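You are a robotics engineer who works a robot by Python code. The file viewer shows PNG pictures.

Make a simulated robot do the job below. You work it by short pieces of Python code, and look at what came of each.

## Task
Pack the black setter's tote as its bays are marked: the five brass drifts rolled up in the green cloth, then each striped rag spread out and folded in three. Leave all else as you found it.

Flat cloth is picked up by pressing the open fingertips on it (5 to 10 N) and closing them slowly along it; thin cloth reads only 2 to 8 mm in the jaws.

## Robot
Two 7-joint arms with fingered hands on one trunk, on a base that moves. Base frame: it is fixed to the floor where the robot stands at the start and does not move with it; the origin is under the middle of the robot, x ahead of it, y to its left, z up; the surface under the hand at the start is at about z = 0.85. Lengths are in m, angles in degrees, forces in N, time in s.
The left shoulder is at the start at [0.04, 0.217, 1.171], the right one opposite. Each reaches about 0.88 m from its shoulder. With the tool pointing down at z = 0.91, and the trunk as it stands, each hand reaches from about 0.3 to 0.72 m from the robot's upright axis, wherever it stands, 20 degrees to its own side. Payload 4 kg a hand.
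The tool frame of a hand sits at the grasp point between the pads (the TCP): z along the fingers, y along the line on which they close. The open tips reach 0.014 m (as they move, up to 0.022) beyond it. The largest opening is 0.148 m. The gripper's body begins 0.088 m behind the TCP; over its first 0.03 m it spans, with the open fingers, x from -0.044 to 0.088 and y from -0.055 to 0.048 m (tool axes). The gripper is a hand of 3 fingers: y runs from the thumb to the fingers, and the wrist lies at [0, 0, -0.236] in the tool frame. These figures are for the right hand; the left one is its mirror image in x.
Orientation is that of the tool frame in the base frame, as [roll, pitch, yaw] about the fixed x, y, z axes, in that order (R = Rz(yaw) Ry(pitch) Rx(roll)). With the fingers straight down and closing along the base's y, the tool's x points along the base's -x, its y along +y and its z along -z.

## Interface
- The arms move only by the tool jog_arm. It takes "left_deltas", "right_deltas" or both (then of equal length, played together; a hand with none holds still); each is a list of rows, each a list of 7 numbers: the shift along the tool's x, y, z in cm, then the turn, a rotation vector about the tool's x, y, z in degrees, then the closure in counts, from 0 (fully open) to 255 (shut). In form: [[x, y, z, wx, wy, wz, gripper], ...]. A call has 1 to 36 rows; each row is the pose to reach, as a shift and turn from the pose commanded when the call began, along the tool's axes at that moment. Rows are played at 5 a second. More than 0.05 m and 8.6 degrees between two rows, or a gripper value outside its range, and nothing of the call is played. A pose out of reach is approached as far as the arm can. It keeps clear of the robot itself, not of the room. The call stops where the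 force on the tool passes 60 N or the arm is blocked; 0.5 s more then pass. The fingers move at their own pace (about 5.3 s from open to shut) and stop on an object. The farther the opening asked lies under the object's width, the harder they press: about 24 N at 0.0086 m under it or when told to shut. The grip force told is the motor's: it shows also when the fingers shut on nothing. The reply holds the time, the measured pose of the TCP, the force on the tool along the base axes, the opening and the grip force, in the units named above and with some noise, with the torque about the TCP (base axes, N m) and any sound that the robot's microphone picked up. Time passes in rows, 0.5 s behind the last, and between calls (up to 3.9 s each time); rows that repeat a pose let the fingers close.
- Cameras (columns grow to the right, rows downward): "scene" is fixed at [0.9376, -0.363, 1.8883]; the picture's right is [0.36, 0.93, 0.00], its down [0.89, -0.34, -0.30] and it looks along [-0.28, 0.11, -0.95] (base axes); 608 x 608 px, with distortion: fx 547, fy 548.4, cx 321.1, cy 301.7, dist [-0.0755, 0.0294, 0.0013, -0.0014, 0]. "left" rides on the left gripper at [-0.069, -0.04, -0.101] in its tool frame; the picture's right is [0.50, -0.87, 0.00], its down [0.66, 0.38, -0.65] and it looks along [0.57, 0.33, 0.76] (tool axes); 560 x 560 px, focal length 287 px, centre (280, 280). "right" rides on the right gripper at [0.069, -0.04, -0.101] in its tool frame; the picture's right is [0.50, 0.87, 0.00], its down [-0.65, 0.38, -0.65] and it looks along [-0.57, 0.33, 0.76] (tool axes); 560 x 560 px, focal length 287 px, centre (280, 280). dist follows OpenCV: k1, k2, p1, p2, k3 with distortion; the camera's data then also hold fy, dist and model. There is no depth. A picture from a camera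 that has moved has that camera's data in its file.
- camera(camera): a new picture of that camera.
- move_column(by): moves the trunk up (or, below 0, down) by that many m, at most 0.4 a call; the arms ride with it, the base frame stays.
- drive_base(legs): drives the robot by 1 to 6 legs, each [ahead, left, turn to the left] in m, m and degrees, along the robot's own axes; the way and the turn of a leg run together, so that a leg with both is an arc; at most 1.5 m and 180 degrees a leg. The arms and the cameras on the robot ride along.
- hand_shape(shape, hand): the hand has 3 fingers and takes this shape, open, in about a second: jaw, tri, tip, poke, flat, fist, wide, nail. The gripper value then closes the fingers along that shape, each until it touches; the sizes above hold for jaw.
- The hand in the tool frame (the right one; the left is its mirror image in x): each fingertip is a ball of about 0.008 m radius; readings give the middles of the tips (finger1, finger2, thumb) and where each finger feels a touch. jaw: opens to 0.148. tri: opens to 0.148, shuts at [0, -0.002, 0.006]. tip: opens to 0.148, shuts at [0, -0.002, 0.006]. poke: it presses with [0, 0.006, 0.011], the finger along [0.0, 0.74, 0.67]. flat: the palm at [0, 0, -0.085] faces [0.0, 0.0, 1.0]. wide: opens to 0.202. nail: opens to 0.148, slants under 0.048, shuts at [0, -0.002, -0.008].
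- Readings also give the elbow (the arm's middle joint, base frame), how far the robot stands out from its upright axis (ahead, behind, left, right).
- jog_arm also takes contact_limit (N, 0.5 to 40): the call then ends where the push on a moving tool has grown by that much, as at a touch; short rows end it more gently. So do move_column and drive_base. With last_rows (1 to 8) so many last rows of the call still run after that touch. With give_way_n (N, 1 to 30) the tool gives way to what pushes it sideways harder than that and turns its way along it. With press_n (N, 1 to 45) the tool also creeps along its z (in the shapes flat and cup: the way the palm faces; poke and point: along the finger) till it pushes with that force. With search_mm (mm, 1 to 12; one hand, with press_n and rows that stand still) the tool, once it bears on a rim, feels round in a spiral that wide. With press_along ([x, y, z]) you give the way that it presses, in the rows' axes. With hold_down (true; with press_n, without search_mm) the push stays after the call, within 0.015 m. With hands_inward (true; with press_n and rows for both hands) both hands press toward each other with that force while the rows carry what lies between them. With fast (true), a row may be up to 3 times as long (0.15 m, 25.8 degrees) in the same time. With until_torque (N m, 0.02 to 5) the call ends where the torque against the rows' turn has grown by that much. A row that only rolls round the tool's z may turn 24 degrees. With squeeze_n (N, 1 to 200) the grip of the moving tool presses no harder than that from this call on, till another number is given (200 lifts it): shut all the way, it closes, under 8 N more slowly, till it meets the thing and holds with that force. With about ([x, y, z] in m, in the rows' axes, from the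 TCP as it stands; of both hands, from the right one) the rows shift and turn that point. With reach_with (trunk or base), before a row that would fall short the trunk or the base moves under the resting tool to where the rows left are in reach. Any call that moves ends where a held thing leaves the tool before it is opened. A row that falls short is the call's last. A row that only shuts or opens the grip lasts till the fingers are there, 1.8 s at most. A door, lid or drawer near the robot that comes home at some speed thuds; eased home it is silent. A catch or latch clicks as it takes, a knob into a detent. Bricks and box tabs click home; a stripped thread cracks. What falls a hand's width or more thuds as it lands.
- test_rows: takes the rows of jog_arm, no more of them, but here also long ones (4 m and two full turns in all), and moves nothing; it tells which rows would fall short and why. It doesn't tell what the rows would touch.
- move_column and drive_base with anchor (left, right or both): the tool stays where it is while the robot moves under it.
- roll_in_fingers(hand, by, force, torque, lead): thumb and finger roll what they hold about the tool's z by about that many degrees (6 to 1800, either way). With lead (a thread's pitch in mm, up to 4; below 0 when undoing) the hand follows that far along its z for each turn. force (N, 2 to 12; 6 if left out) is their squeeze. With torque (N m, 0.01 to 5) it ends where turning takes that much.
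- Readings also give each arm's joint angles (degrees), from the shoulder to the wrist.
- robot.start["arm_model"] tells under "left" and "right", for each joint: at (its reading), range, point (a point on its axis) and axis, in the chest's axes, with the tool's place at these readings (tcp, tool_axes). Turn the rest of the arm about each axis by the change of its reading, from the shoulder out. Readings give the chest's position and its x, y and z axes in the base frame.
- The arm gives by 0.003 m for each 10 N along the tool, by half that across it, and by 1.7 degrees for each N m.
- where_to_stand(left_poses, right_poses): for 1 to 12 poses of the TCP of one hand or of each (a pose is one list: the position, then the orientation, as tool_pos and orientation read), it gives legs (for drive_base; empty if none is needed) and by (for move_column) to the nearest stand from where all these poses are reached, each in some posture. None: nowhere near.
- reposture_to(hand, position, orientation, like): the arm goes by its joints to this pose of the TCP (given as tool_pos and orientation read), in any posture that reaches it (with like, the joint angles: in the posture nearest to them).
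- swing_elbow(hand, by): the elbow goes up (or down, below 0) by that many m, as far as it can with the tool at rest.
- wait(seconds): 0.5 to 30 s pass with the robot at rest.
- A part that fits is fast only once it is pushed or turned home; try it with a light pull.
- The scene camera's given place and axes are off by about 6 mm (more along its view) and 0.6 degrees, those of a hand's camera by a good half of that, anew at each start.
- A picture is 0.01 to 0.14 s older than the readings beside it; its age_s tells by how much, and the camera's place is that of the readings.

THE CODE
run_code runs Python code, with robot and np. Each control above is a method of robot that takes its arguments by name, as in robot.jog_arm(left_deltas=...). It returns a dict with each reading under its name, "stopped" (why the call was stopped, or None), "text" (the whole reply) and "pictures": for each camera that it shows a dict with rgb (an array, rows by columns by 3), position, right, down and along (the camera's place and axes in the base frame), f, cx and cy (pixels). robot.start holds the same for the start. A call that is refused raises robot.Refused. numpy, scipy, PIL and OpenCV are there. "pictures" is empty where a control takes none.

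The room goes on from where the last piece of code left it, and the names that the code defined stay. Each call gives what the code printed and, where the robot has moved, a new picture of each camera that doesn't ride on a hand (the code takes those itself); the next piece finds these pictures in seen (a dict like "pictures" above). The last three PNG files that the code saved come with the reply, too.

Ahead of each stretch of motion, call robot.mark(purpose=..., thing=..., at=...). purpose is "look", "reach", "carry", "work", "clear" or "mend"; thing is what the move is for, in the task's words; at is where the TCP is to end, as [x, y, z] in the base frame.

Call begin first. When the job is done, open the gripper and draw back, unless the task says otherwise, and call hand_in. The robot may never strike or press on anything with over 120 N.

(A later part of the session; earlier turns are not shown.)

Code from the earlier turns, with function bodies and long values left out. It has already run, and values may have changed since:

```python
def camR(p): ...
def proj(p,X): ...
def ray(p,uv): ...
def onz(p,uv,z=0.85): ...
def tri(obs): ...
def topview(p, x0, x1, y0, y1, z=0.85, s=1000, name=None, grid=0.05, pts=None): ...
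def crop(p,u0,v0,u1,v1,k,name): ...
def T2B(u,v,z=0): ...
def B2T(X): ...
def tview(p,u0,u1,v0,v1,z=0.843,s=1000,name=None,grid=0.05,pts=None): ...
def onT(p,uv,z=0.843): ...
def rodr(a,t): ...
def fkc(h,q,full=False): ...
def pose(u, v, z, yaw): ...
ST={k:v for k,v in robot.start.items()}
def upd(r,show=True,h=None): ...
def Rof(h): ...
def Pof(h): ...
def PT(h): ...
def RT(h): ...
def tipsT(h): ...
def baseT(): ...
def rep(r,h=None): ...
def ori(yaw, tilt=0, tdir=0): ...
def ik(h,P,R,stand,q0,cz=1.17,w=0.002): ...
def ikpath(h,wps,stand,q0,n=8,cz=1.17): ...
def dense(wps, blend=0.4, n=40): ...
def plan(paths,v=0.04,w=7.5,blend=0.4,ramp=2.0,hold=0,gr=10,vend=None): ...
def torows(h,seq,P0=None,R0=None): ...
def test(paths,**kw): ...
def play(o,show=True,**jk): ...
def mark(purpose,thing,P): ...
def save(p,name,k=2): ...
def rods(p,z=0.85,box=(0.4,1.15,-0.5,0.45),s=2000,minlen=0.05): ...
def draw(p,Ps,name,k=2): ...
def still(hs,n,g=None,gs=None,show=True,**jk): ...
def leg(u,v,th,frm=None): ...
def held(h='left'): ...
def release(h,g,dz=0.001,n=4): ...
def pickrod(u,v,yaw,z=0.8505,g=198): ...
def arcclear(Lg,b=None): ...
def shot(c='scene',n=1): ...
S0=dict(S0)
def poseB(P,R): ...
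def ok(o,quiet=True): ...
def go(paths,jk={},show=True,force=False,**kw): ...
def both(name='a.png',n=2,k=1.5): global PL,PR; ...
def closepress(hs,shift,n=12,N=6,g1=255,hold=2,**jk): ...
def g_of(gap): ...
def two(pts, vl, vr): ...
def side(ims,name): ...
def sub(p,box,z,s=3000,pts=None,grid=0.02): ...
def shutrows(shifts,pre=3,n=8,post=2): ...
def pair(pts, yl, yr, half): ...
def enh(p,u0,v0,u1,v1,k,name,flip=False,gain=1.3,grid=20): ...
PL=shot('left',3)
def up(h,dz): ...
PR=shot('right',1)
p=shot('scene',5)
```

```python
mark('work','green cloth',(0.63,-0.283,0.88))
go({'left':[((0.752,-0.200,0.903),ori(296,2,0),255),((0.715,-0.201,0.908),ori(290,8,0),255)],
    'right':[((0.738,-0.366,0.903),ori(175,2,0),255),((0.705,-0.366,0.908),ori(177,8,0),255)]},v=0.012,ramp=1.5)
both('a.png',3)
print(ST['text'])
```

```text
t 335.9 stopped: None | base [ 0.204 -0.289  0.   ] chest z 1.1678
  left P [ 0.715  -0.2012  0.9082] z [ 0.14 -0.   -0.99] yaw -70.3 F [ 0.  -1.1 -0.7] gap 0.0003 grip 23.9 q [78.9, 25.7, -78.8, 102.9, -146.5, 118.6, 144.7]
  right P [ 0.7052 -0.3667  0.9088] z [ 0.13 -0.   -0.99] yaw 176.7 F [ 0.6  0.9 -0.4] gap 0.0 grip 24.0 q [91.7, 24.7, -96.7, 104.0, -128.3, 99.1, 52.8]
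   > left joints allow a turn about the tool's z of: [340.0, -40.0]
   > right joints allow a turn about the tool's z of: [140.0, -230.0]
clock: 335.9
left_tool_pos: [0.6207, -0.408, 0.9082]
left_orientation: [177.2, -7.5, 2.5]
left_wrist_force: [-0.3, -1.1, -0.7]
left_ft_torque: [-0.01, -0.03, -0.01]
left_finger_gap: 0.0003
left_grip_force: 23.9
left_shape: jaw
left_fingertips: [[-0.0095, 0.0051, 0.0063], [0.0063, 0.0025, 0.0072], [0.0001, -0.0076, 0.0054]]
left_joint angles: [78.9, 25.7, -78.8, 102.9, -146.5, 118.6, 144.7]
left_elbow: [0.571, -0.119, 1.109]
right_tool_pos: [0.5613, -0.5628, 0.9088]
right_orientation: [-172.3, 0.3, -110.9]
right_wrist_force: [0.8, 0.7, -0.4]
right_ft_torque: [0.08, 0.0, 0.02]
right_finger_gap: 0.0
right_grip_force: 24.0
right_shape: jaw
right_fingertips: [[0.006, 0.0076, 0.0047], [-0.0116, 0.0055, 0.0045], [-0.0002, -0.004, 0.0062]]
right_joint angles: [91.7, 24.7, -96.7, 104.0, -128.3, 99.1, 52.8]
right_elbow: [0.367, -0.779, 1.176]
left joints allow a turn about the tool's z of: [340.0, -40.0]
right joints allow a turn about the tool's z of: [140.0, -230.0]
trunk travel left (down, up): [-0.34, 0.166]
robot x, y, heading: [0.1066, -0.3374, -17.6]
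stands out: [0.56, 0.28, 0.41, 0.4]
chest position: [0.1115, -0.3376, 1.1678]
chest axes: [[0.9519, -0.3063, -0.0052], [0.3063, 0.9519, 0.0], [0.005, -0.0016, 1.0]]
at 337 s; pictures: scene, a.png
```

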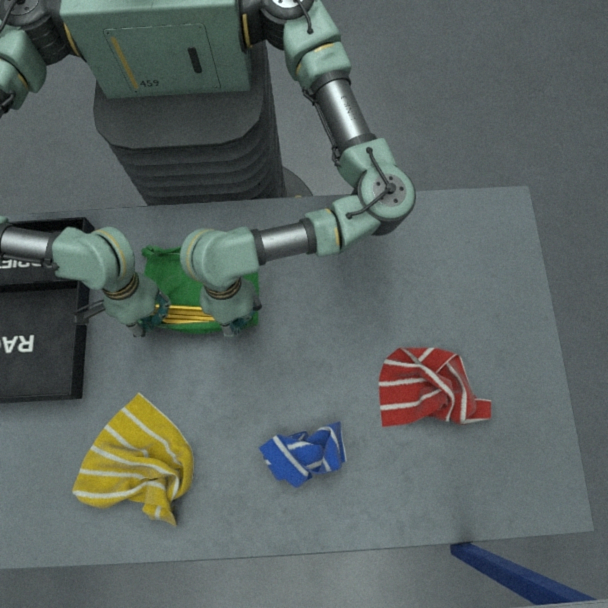

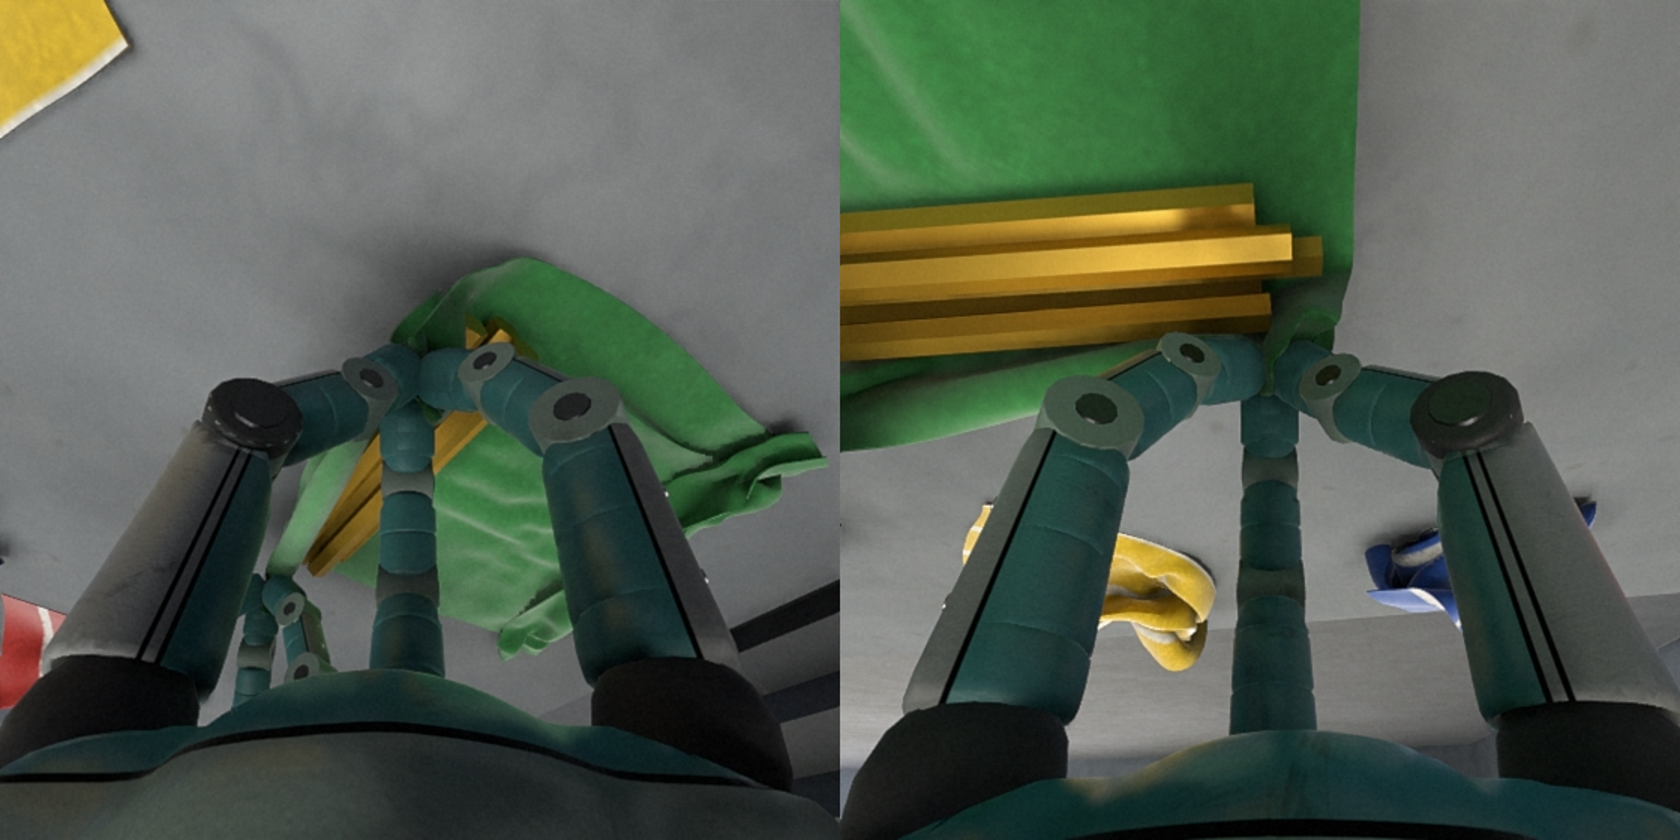

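```python
p=shot('scene',5)
side([sub(p,(0.5,0.8,-0.44,-0.14),0.865,s=2500),sub(PL,(0.5,0.8,-0.34,-0.14),0.865,s=2500),sub(PR,(0.5,0.8,-0.44,-0.24),0.865,s=2500)],'b.png')
```

```text
at 337 s; pictures: b.png
```

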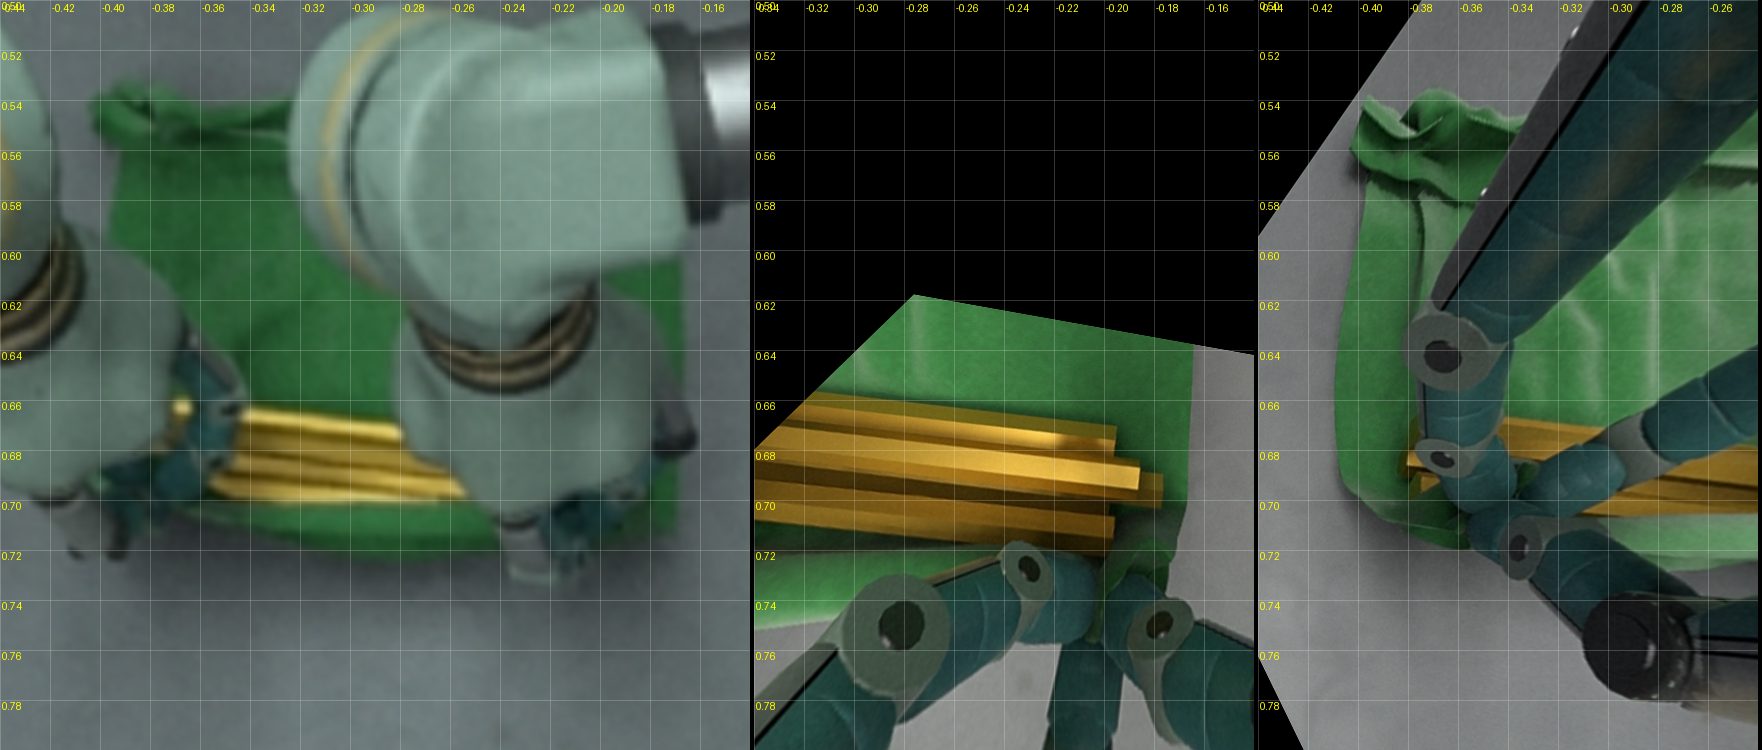

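```python
go({'left':[((0.672,-0.201,0.902),ori(284,12,0),255),((0.645,-0.201,0.895),ori(280,14,0),255),((0.630,-0.201,0.882),ori(278,14,0),255)],
    'right':[((0.663,-0.366,0.902),ori(179,12,0),255),((0.637,-0.366,0.895),ori(180,14,0),255),((0.622,-0.366,0.882),ori(180,14,0),255)]},v=0.012,ramp=1.5)
both('a.png',3)
p=shot('scene',5)
side([sub(p,(0.5,0.8,-0.44,-0.14),0.865,s=2500),sub(PL,(0.5,0.8,-0.34,-0.14),0.865,s=2500),sub(PR,(0.5,0.8,-0.44,-0.24),0.865,s=2500)],'b.png')
```

```text
t 339.9 stopped: None | base [ 0.204 -0.289  0.   ] chest z 1.1678
  left P [ 0.6294 -0.2005  0.8827] z [ 0.24  0.   -0.97] yaw -82.1 F [ 0.1 -0.8  0.8] gap 0.0003 grip 23.8 q [76.2, 29.0, -84.7, 125.9, -155.5, 120.1, 151.7]
  right P [ 0.6224 -0.3655  0.8827] z [ 0.24  0.   -0.97] yaw 179.7 F [1.1 0.  1.6] gap 0.0 grip 24.0 q [89.0, 26.3, -100.5, 126.5, -142.9, 101.7, 70.9]
   > left joints allow a turn about the tool's z of: [360.0, -30.0]
   > right joints allow a turn about the tool's z of: [120.0, -280.0]
at 344 s; pictures: scene, a.png, b.png
```

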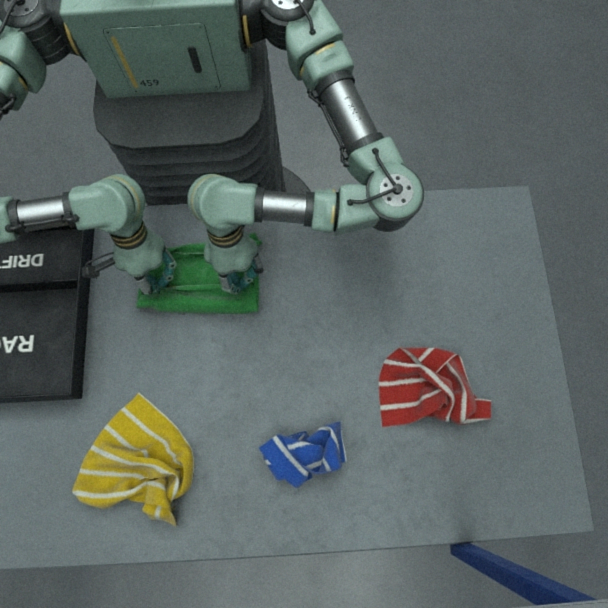

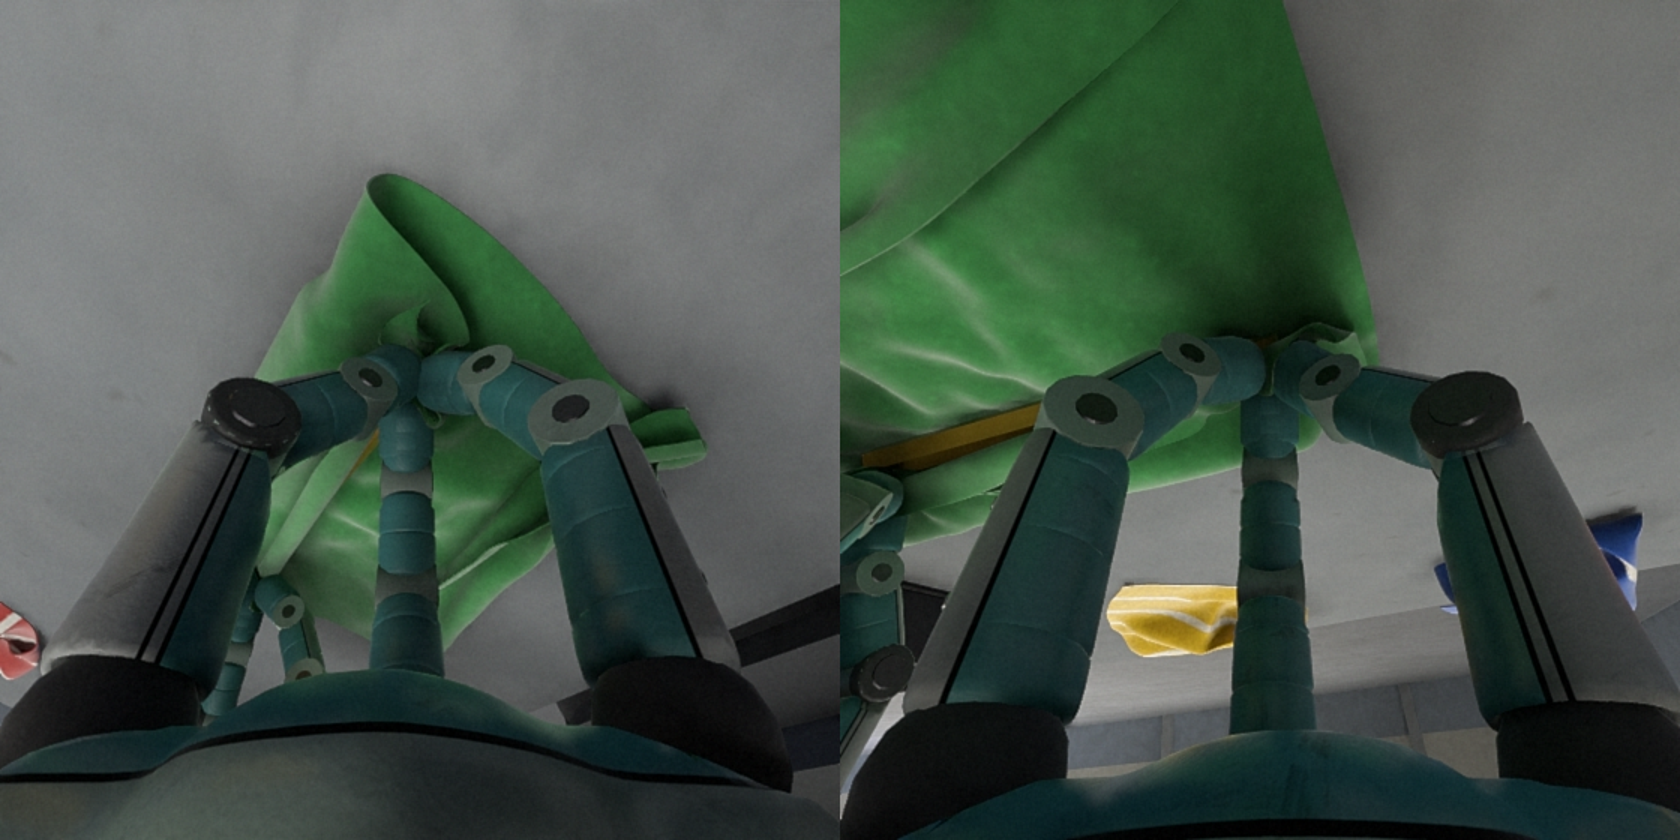

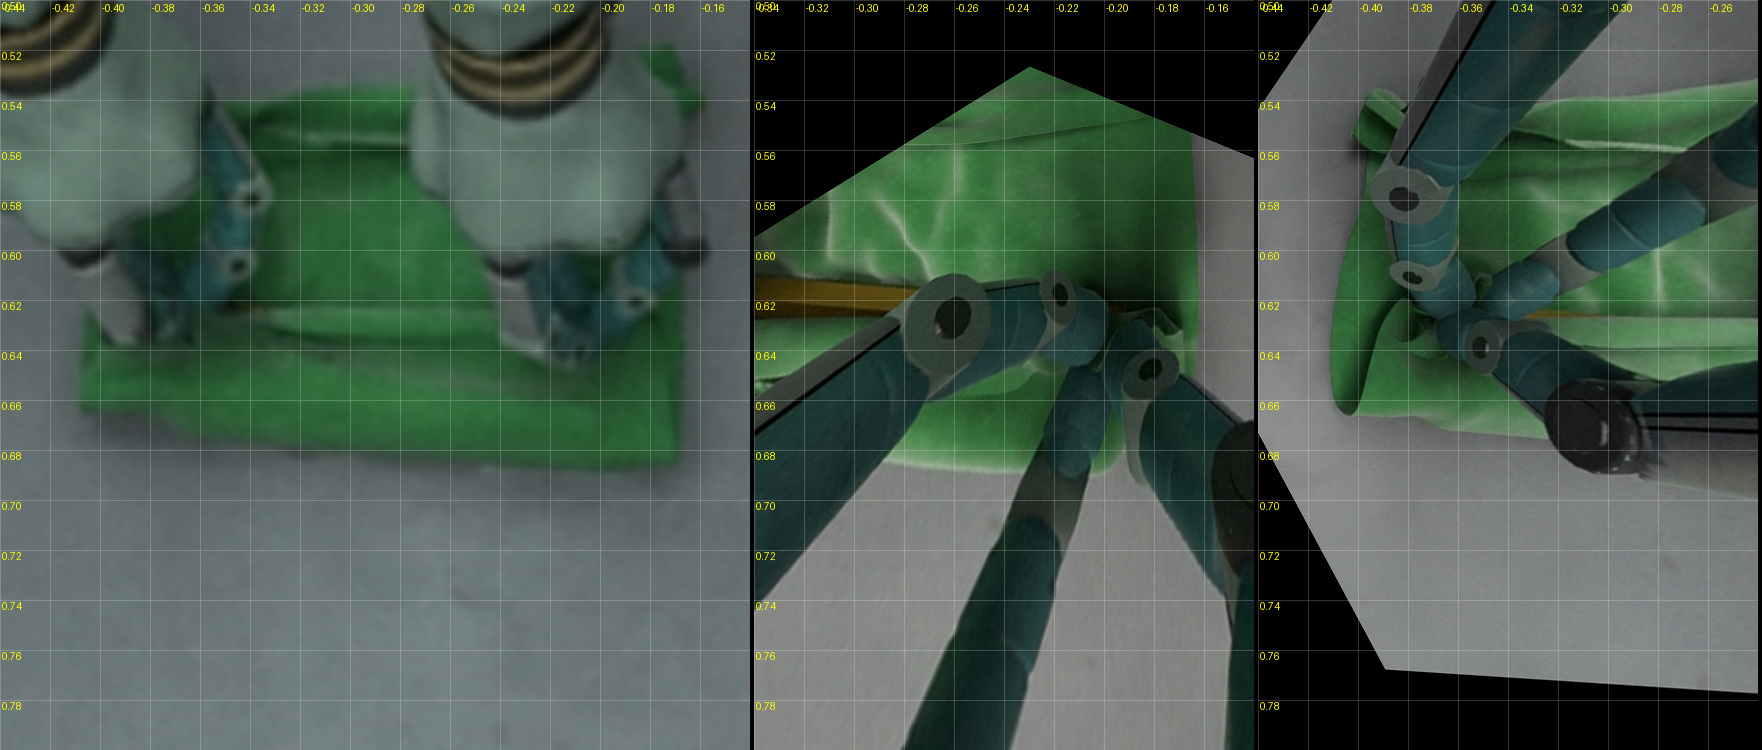

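```python
mark('work','green cloth',(0.58,-0.283,0.875))
o=plan({'left':[((0.617,-0.201,0.8835),ori(278,12,0),255),((0.604,-0.201,0.881),ori(277,9,0),255)],
    'right':[((0.611,-0.366,0.8835),ori(180,12,0),255),((0.598,-0.366,0.881),ori(180,9,0),255)]},v=0.008,ramp=1)
play(o)
both('a.png',3)
```

```text
t 346.0 stopped: None | base [ 0.204 -0.289  0.   ] chest z 1.1678
  left P [ 0.604  -0.2008  0.8805] z [ 0.16 -0.   -0.99] yaw -83.3 F [ 0.2 -1.4 -0.4] gap 0.0003 grip 24.6 q [75.4, 28.9, -83.7, 127.4, -151.9, 121.5, 151.2]
  right P [ 0.5982 -0.3666  0.8811] z [ 0.16 -0.   -0.99] yaw -179.7 F [0.7 0.5 0.8] gap 0.0 grip 23.9 q [88.3, 26.4, -99.3, 127.6, -138.7, 102.6, 70.2]
   > left joints allow a turn about the tool's z of: [360.0, -30.0]
   > right joints allow a turn about the tool's z of: [130.0, -280.0]
at 346 s; pictures: scene, a.png
```

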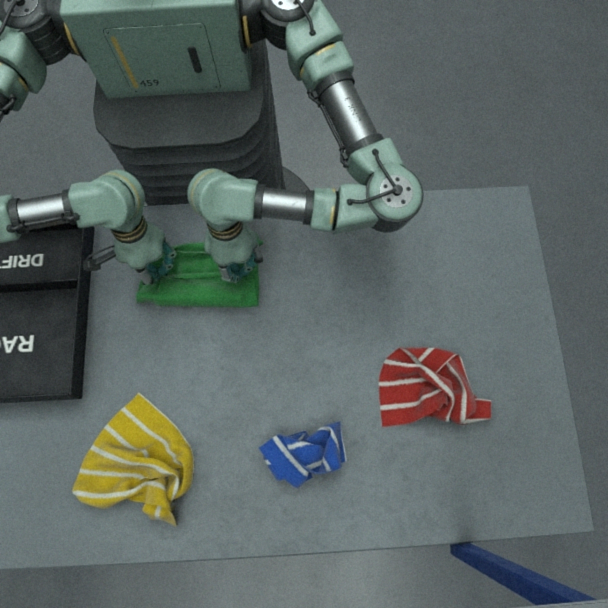

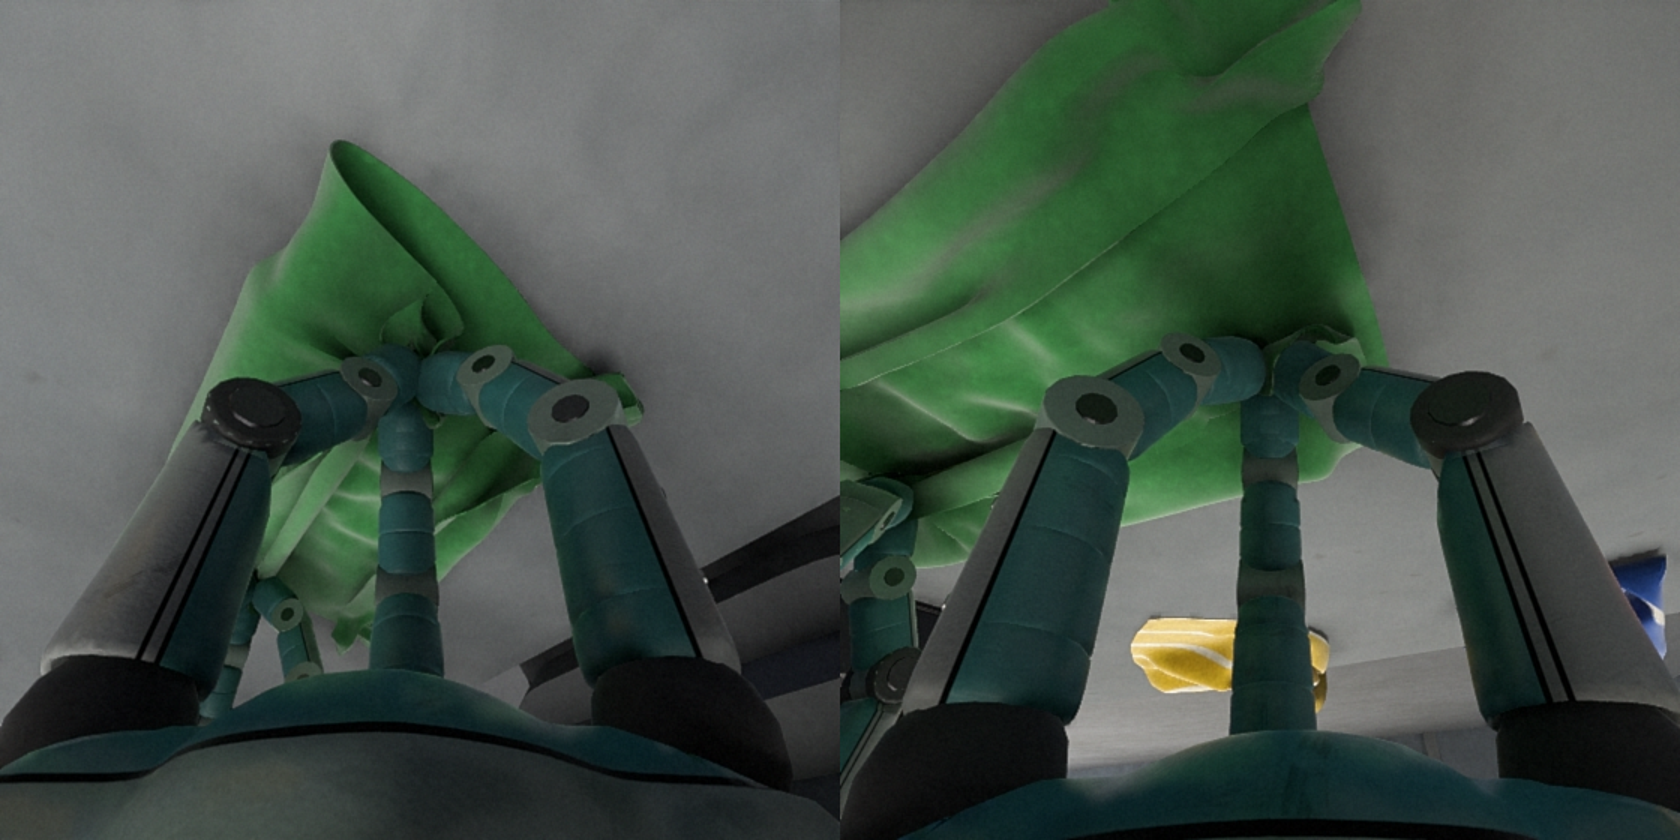

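```python
p=shot('scene',8)
side([sub(p,(0.48,0.72,-0.44,-0.14),0.865,s=3000),sub(PL,(0.48,0.72,-0.30,-0.14),0.86,s=3000),sub(PR,(0.48,0.72,-0.44,-0.28),0.86,s=3000)],'b.png')
tview(S0,0.42,1.13,-0.6,0.4,z=0.852,s=1400,name='c.png')
```

```text
at 346 s; pictures: b.png, c.png
```

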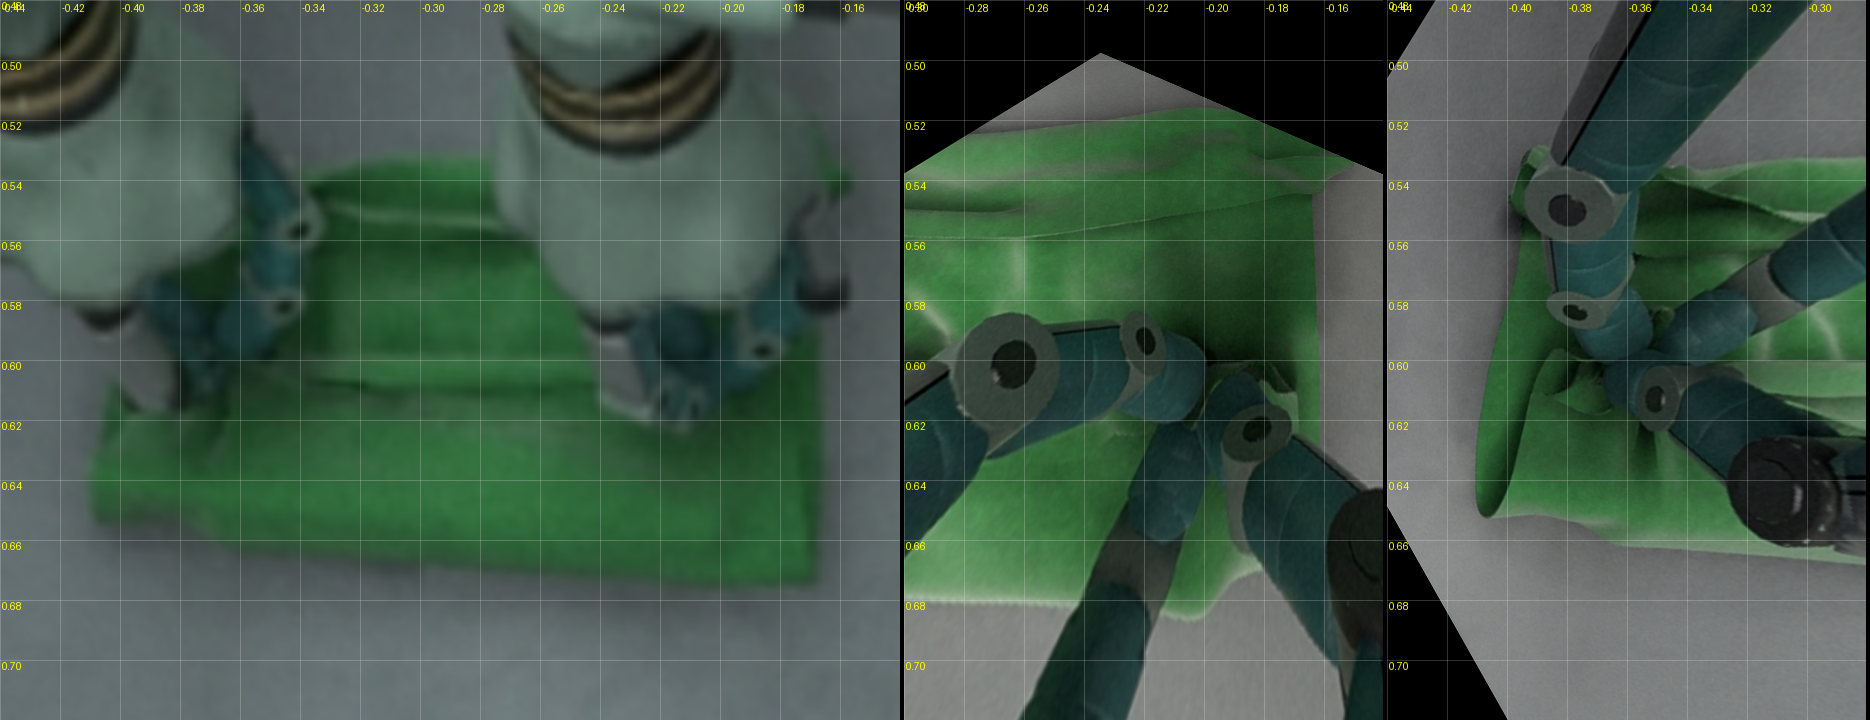

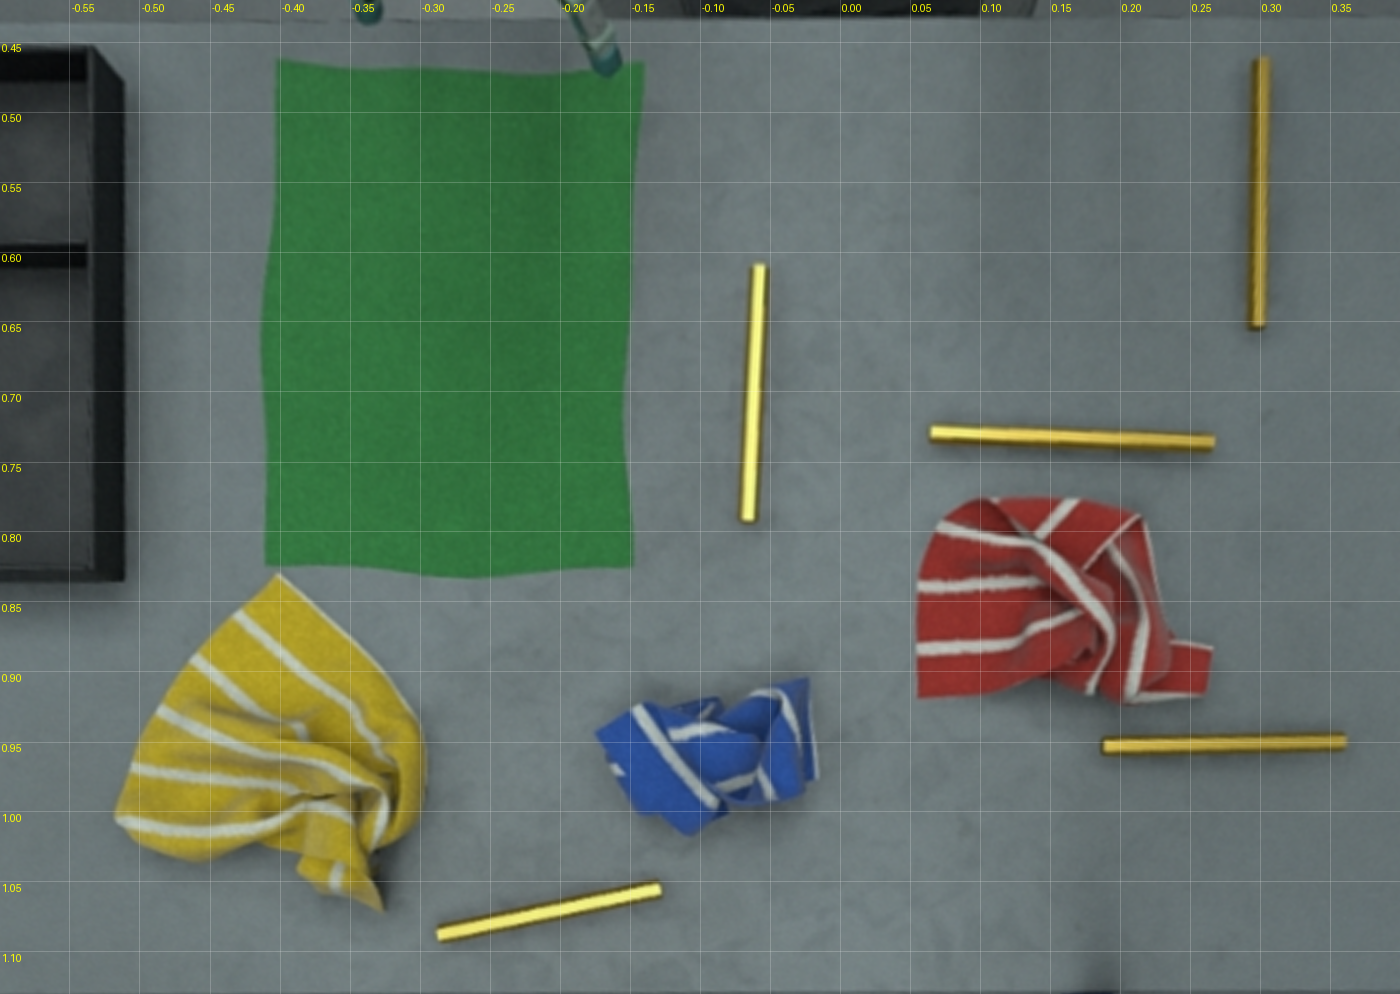

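```python
mark('work','green cloth',(0.59,-0.283,0.868))
r=go({'left':[((0.574,-0.204,0.8795),ori(277,10,0),255),((0.573,-0.204,0.872),ori(277,10,0),255),((0.580,-0.204,0.869),ori(277,10,0),255)],
    'right':[((0.566,-0.362,0.8795),ori(180,10,0),255),((0.565,-0.362,0.872),ori(180,10,0),255),((0.572,-0.362,0.869),ori(180,10,0),255)]},v=0.006,ramp=1,jk=dict(contact_limit=14))
both('a.png',3)
p=shot('scene',8)
side([sub(p,(0.48,0.72,-0.44,-0.14),0.865,s=3000),sub(PL,(0.48,0.72,-0.30,-0.14),0.86,s=3000),sub(PR,(0.48,0.72,-0.44,-0.28),0.86,s=3000)],'b.png')
```

```text
t 348.6 stopped: None | base [ 0.204 -0.289  0.   ] chest z 1.1678
  left P [ 0.5795 -0.2039  0.8694] z [ 0.18  0.01 -0.98] yaw -83.2 F [-0.9  0.2  0.8] gap 0.0003 grip 23.8 q [74.0, 27.8, -86.1, 132.0, -155.9, 123.3, 155.7]
  right P [ 0.571  -0.362   0.8697] z [ 0.17 -0.   -0.98] yaw 179.9 F [ 0.2 -0.6  3.2] gap 0.0 grip 24.3 q [86.6, 24.7, -100.8, 132.3, -143.2, 104.7, 76.3]
   > left joints allow a turn about the tool's z of: [360.0, -20.0]
   > right joints allow a turn about the tool's z of: [120.0, -290.0]
at 350 s; pictures: scene, a.png, b.png
```

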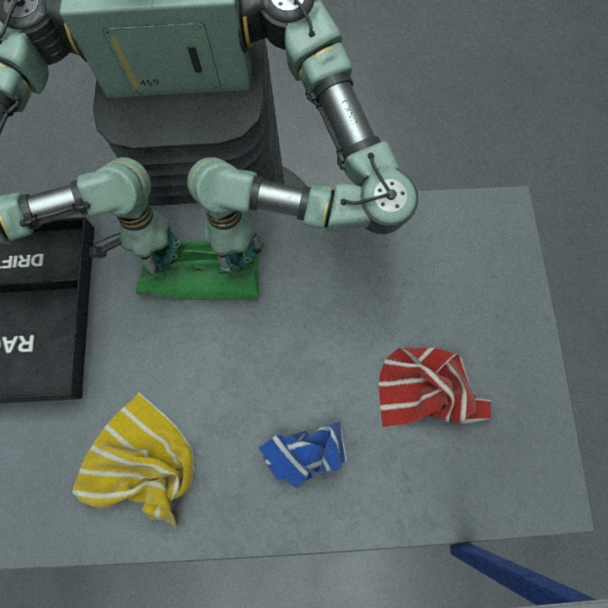

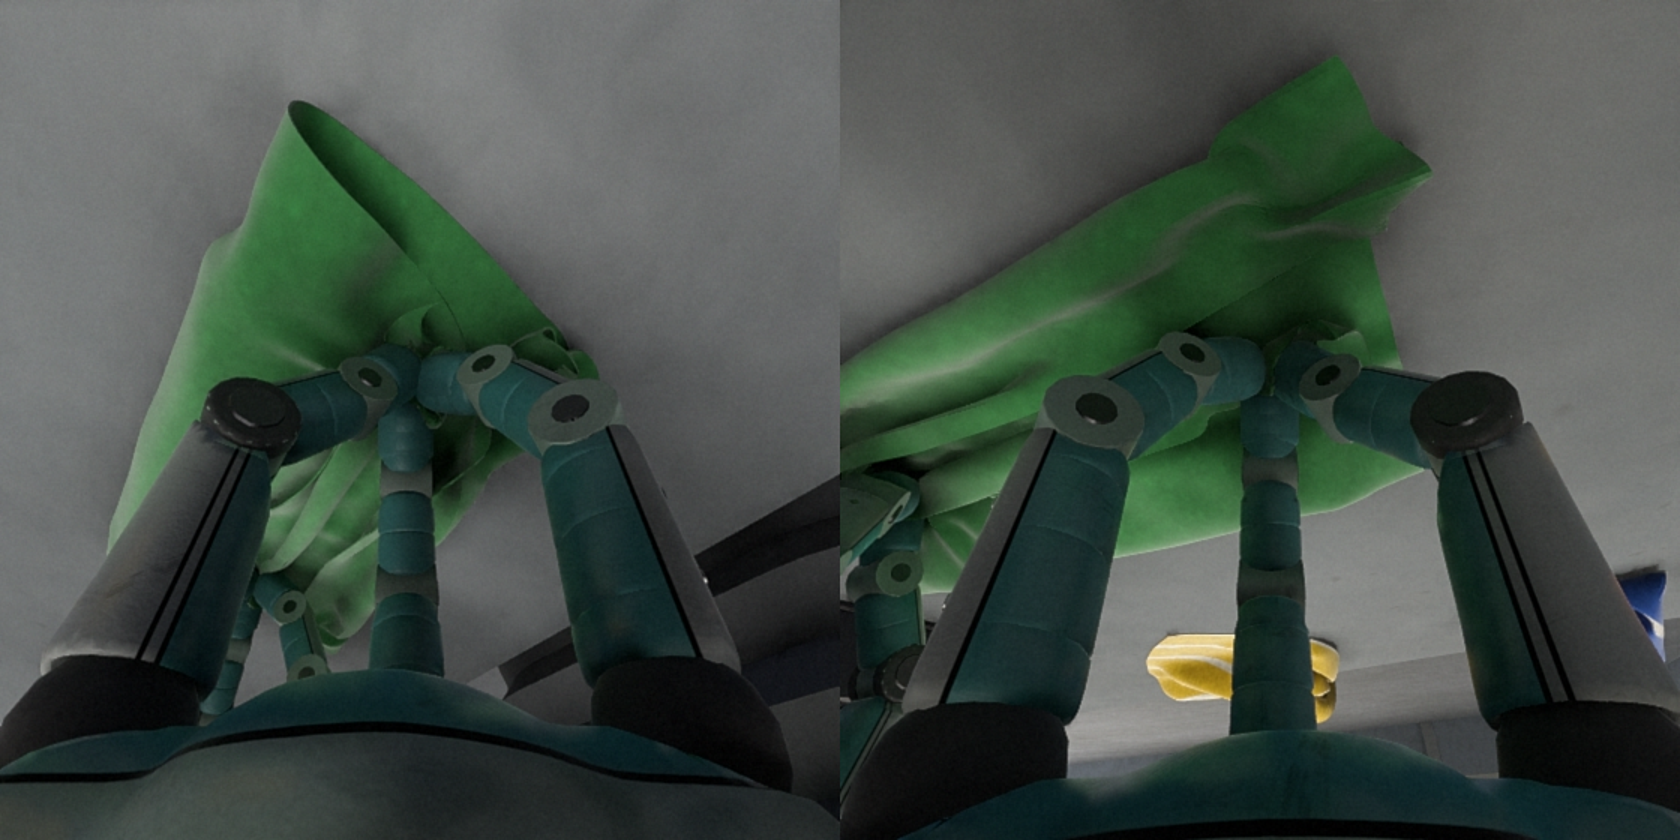

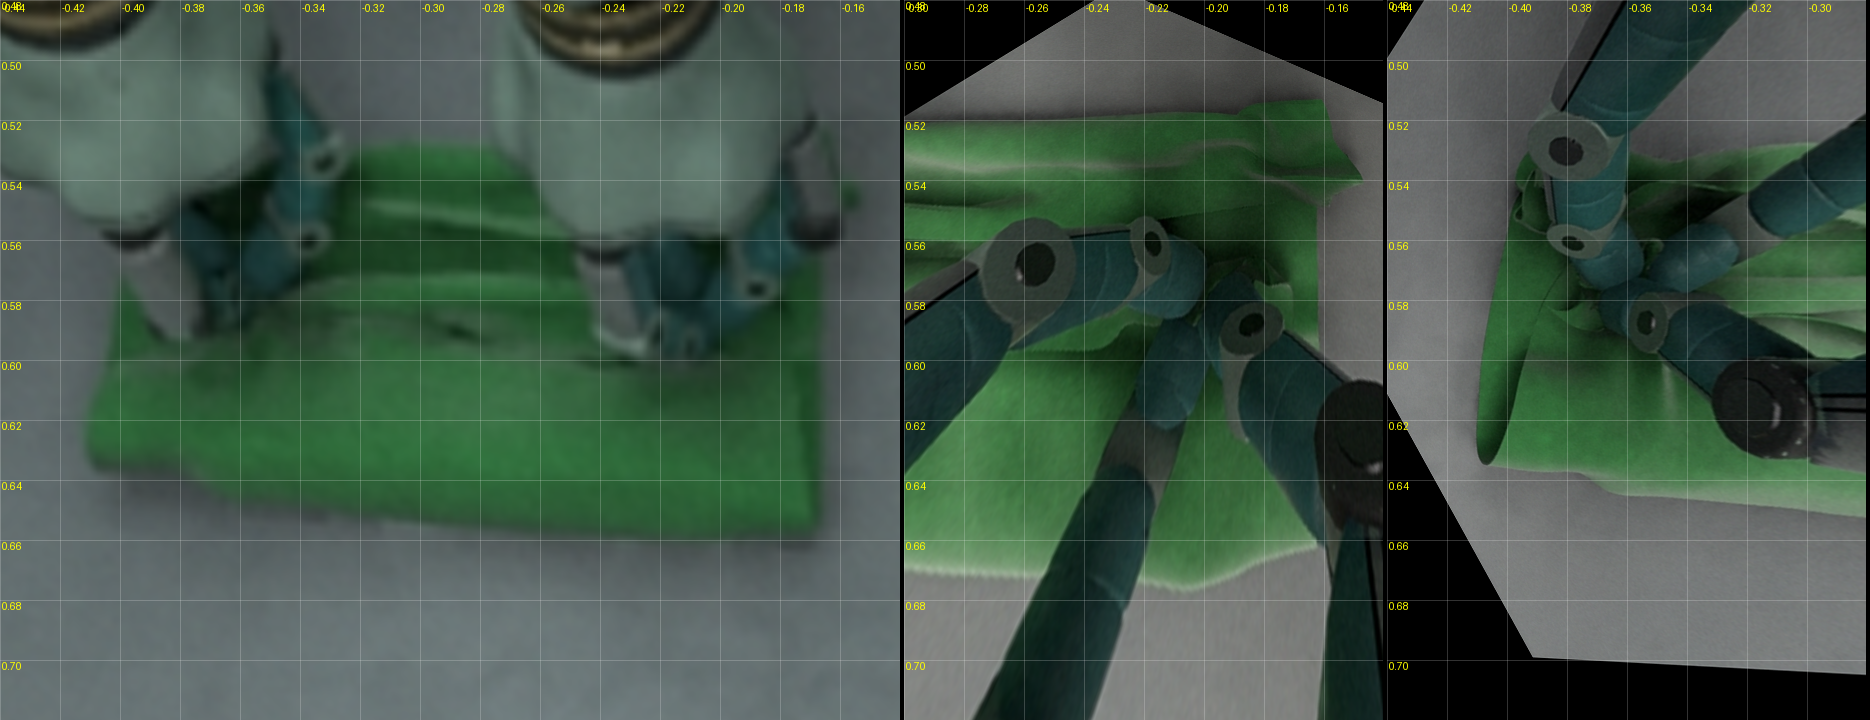

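```python
r=go({'left':[((0.604,-0.204,0.869),ori(277,10,0),255)],
    'right':[((0.596,-0.362,0.8705),ori(180,10,0),255)]},v=0.004,ramp=1,hold=2,jk=dict(contact_limit=10))
both('a.png',3)
p=shot('scene',8)
side([sub(p,(0.48,0.72,-0.44,-0.14),0.865,s=3000),sub(PL,(0.48,0.72,-0.30,-0.14),0.86,s=3000),sub(PR,(0.48,0.72,-0.44,-0.28),0.86,s=3000)],'b.png')
```

```text
t 352.5 stopped: None | base [ 0.204 -0.289  0.   ] chest z 1.1678
  left P [ 0.604  -0.2041  0.8689] z [ 0.17 -0.   -0.98] yaw -82.8 F [-2.5  0.3  1.8] gap 0.0003 grip 24.2 q [73.9, 28.4, -84.7, 127.2, -154.4, 120.8, 152.3]
  right P [ 0.5957 -0.3621  0.8701] z [ 0.17 -0.   -0.98] yaw 179.9 F [-1.8 -0.8  3.1] gap 0.0 grip 24.4 q [86.9, 25.4, -100.3, 127.5, -141.2, 102.6, 71.9]
   > left_mean force: [-2.08, 0.75, 1.75]
   > right_mean force: [-2.07, -0.22, 3.0]
   > left joints allow a turn about the tool's z of: [360.0, -30.0]
   > right joints allow a turn about the tool's z of: [120.0, -280.0]
at 358 s; pictures: scene, a.png, b.png
```

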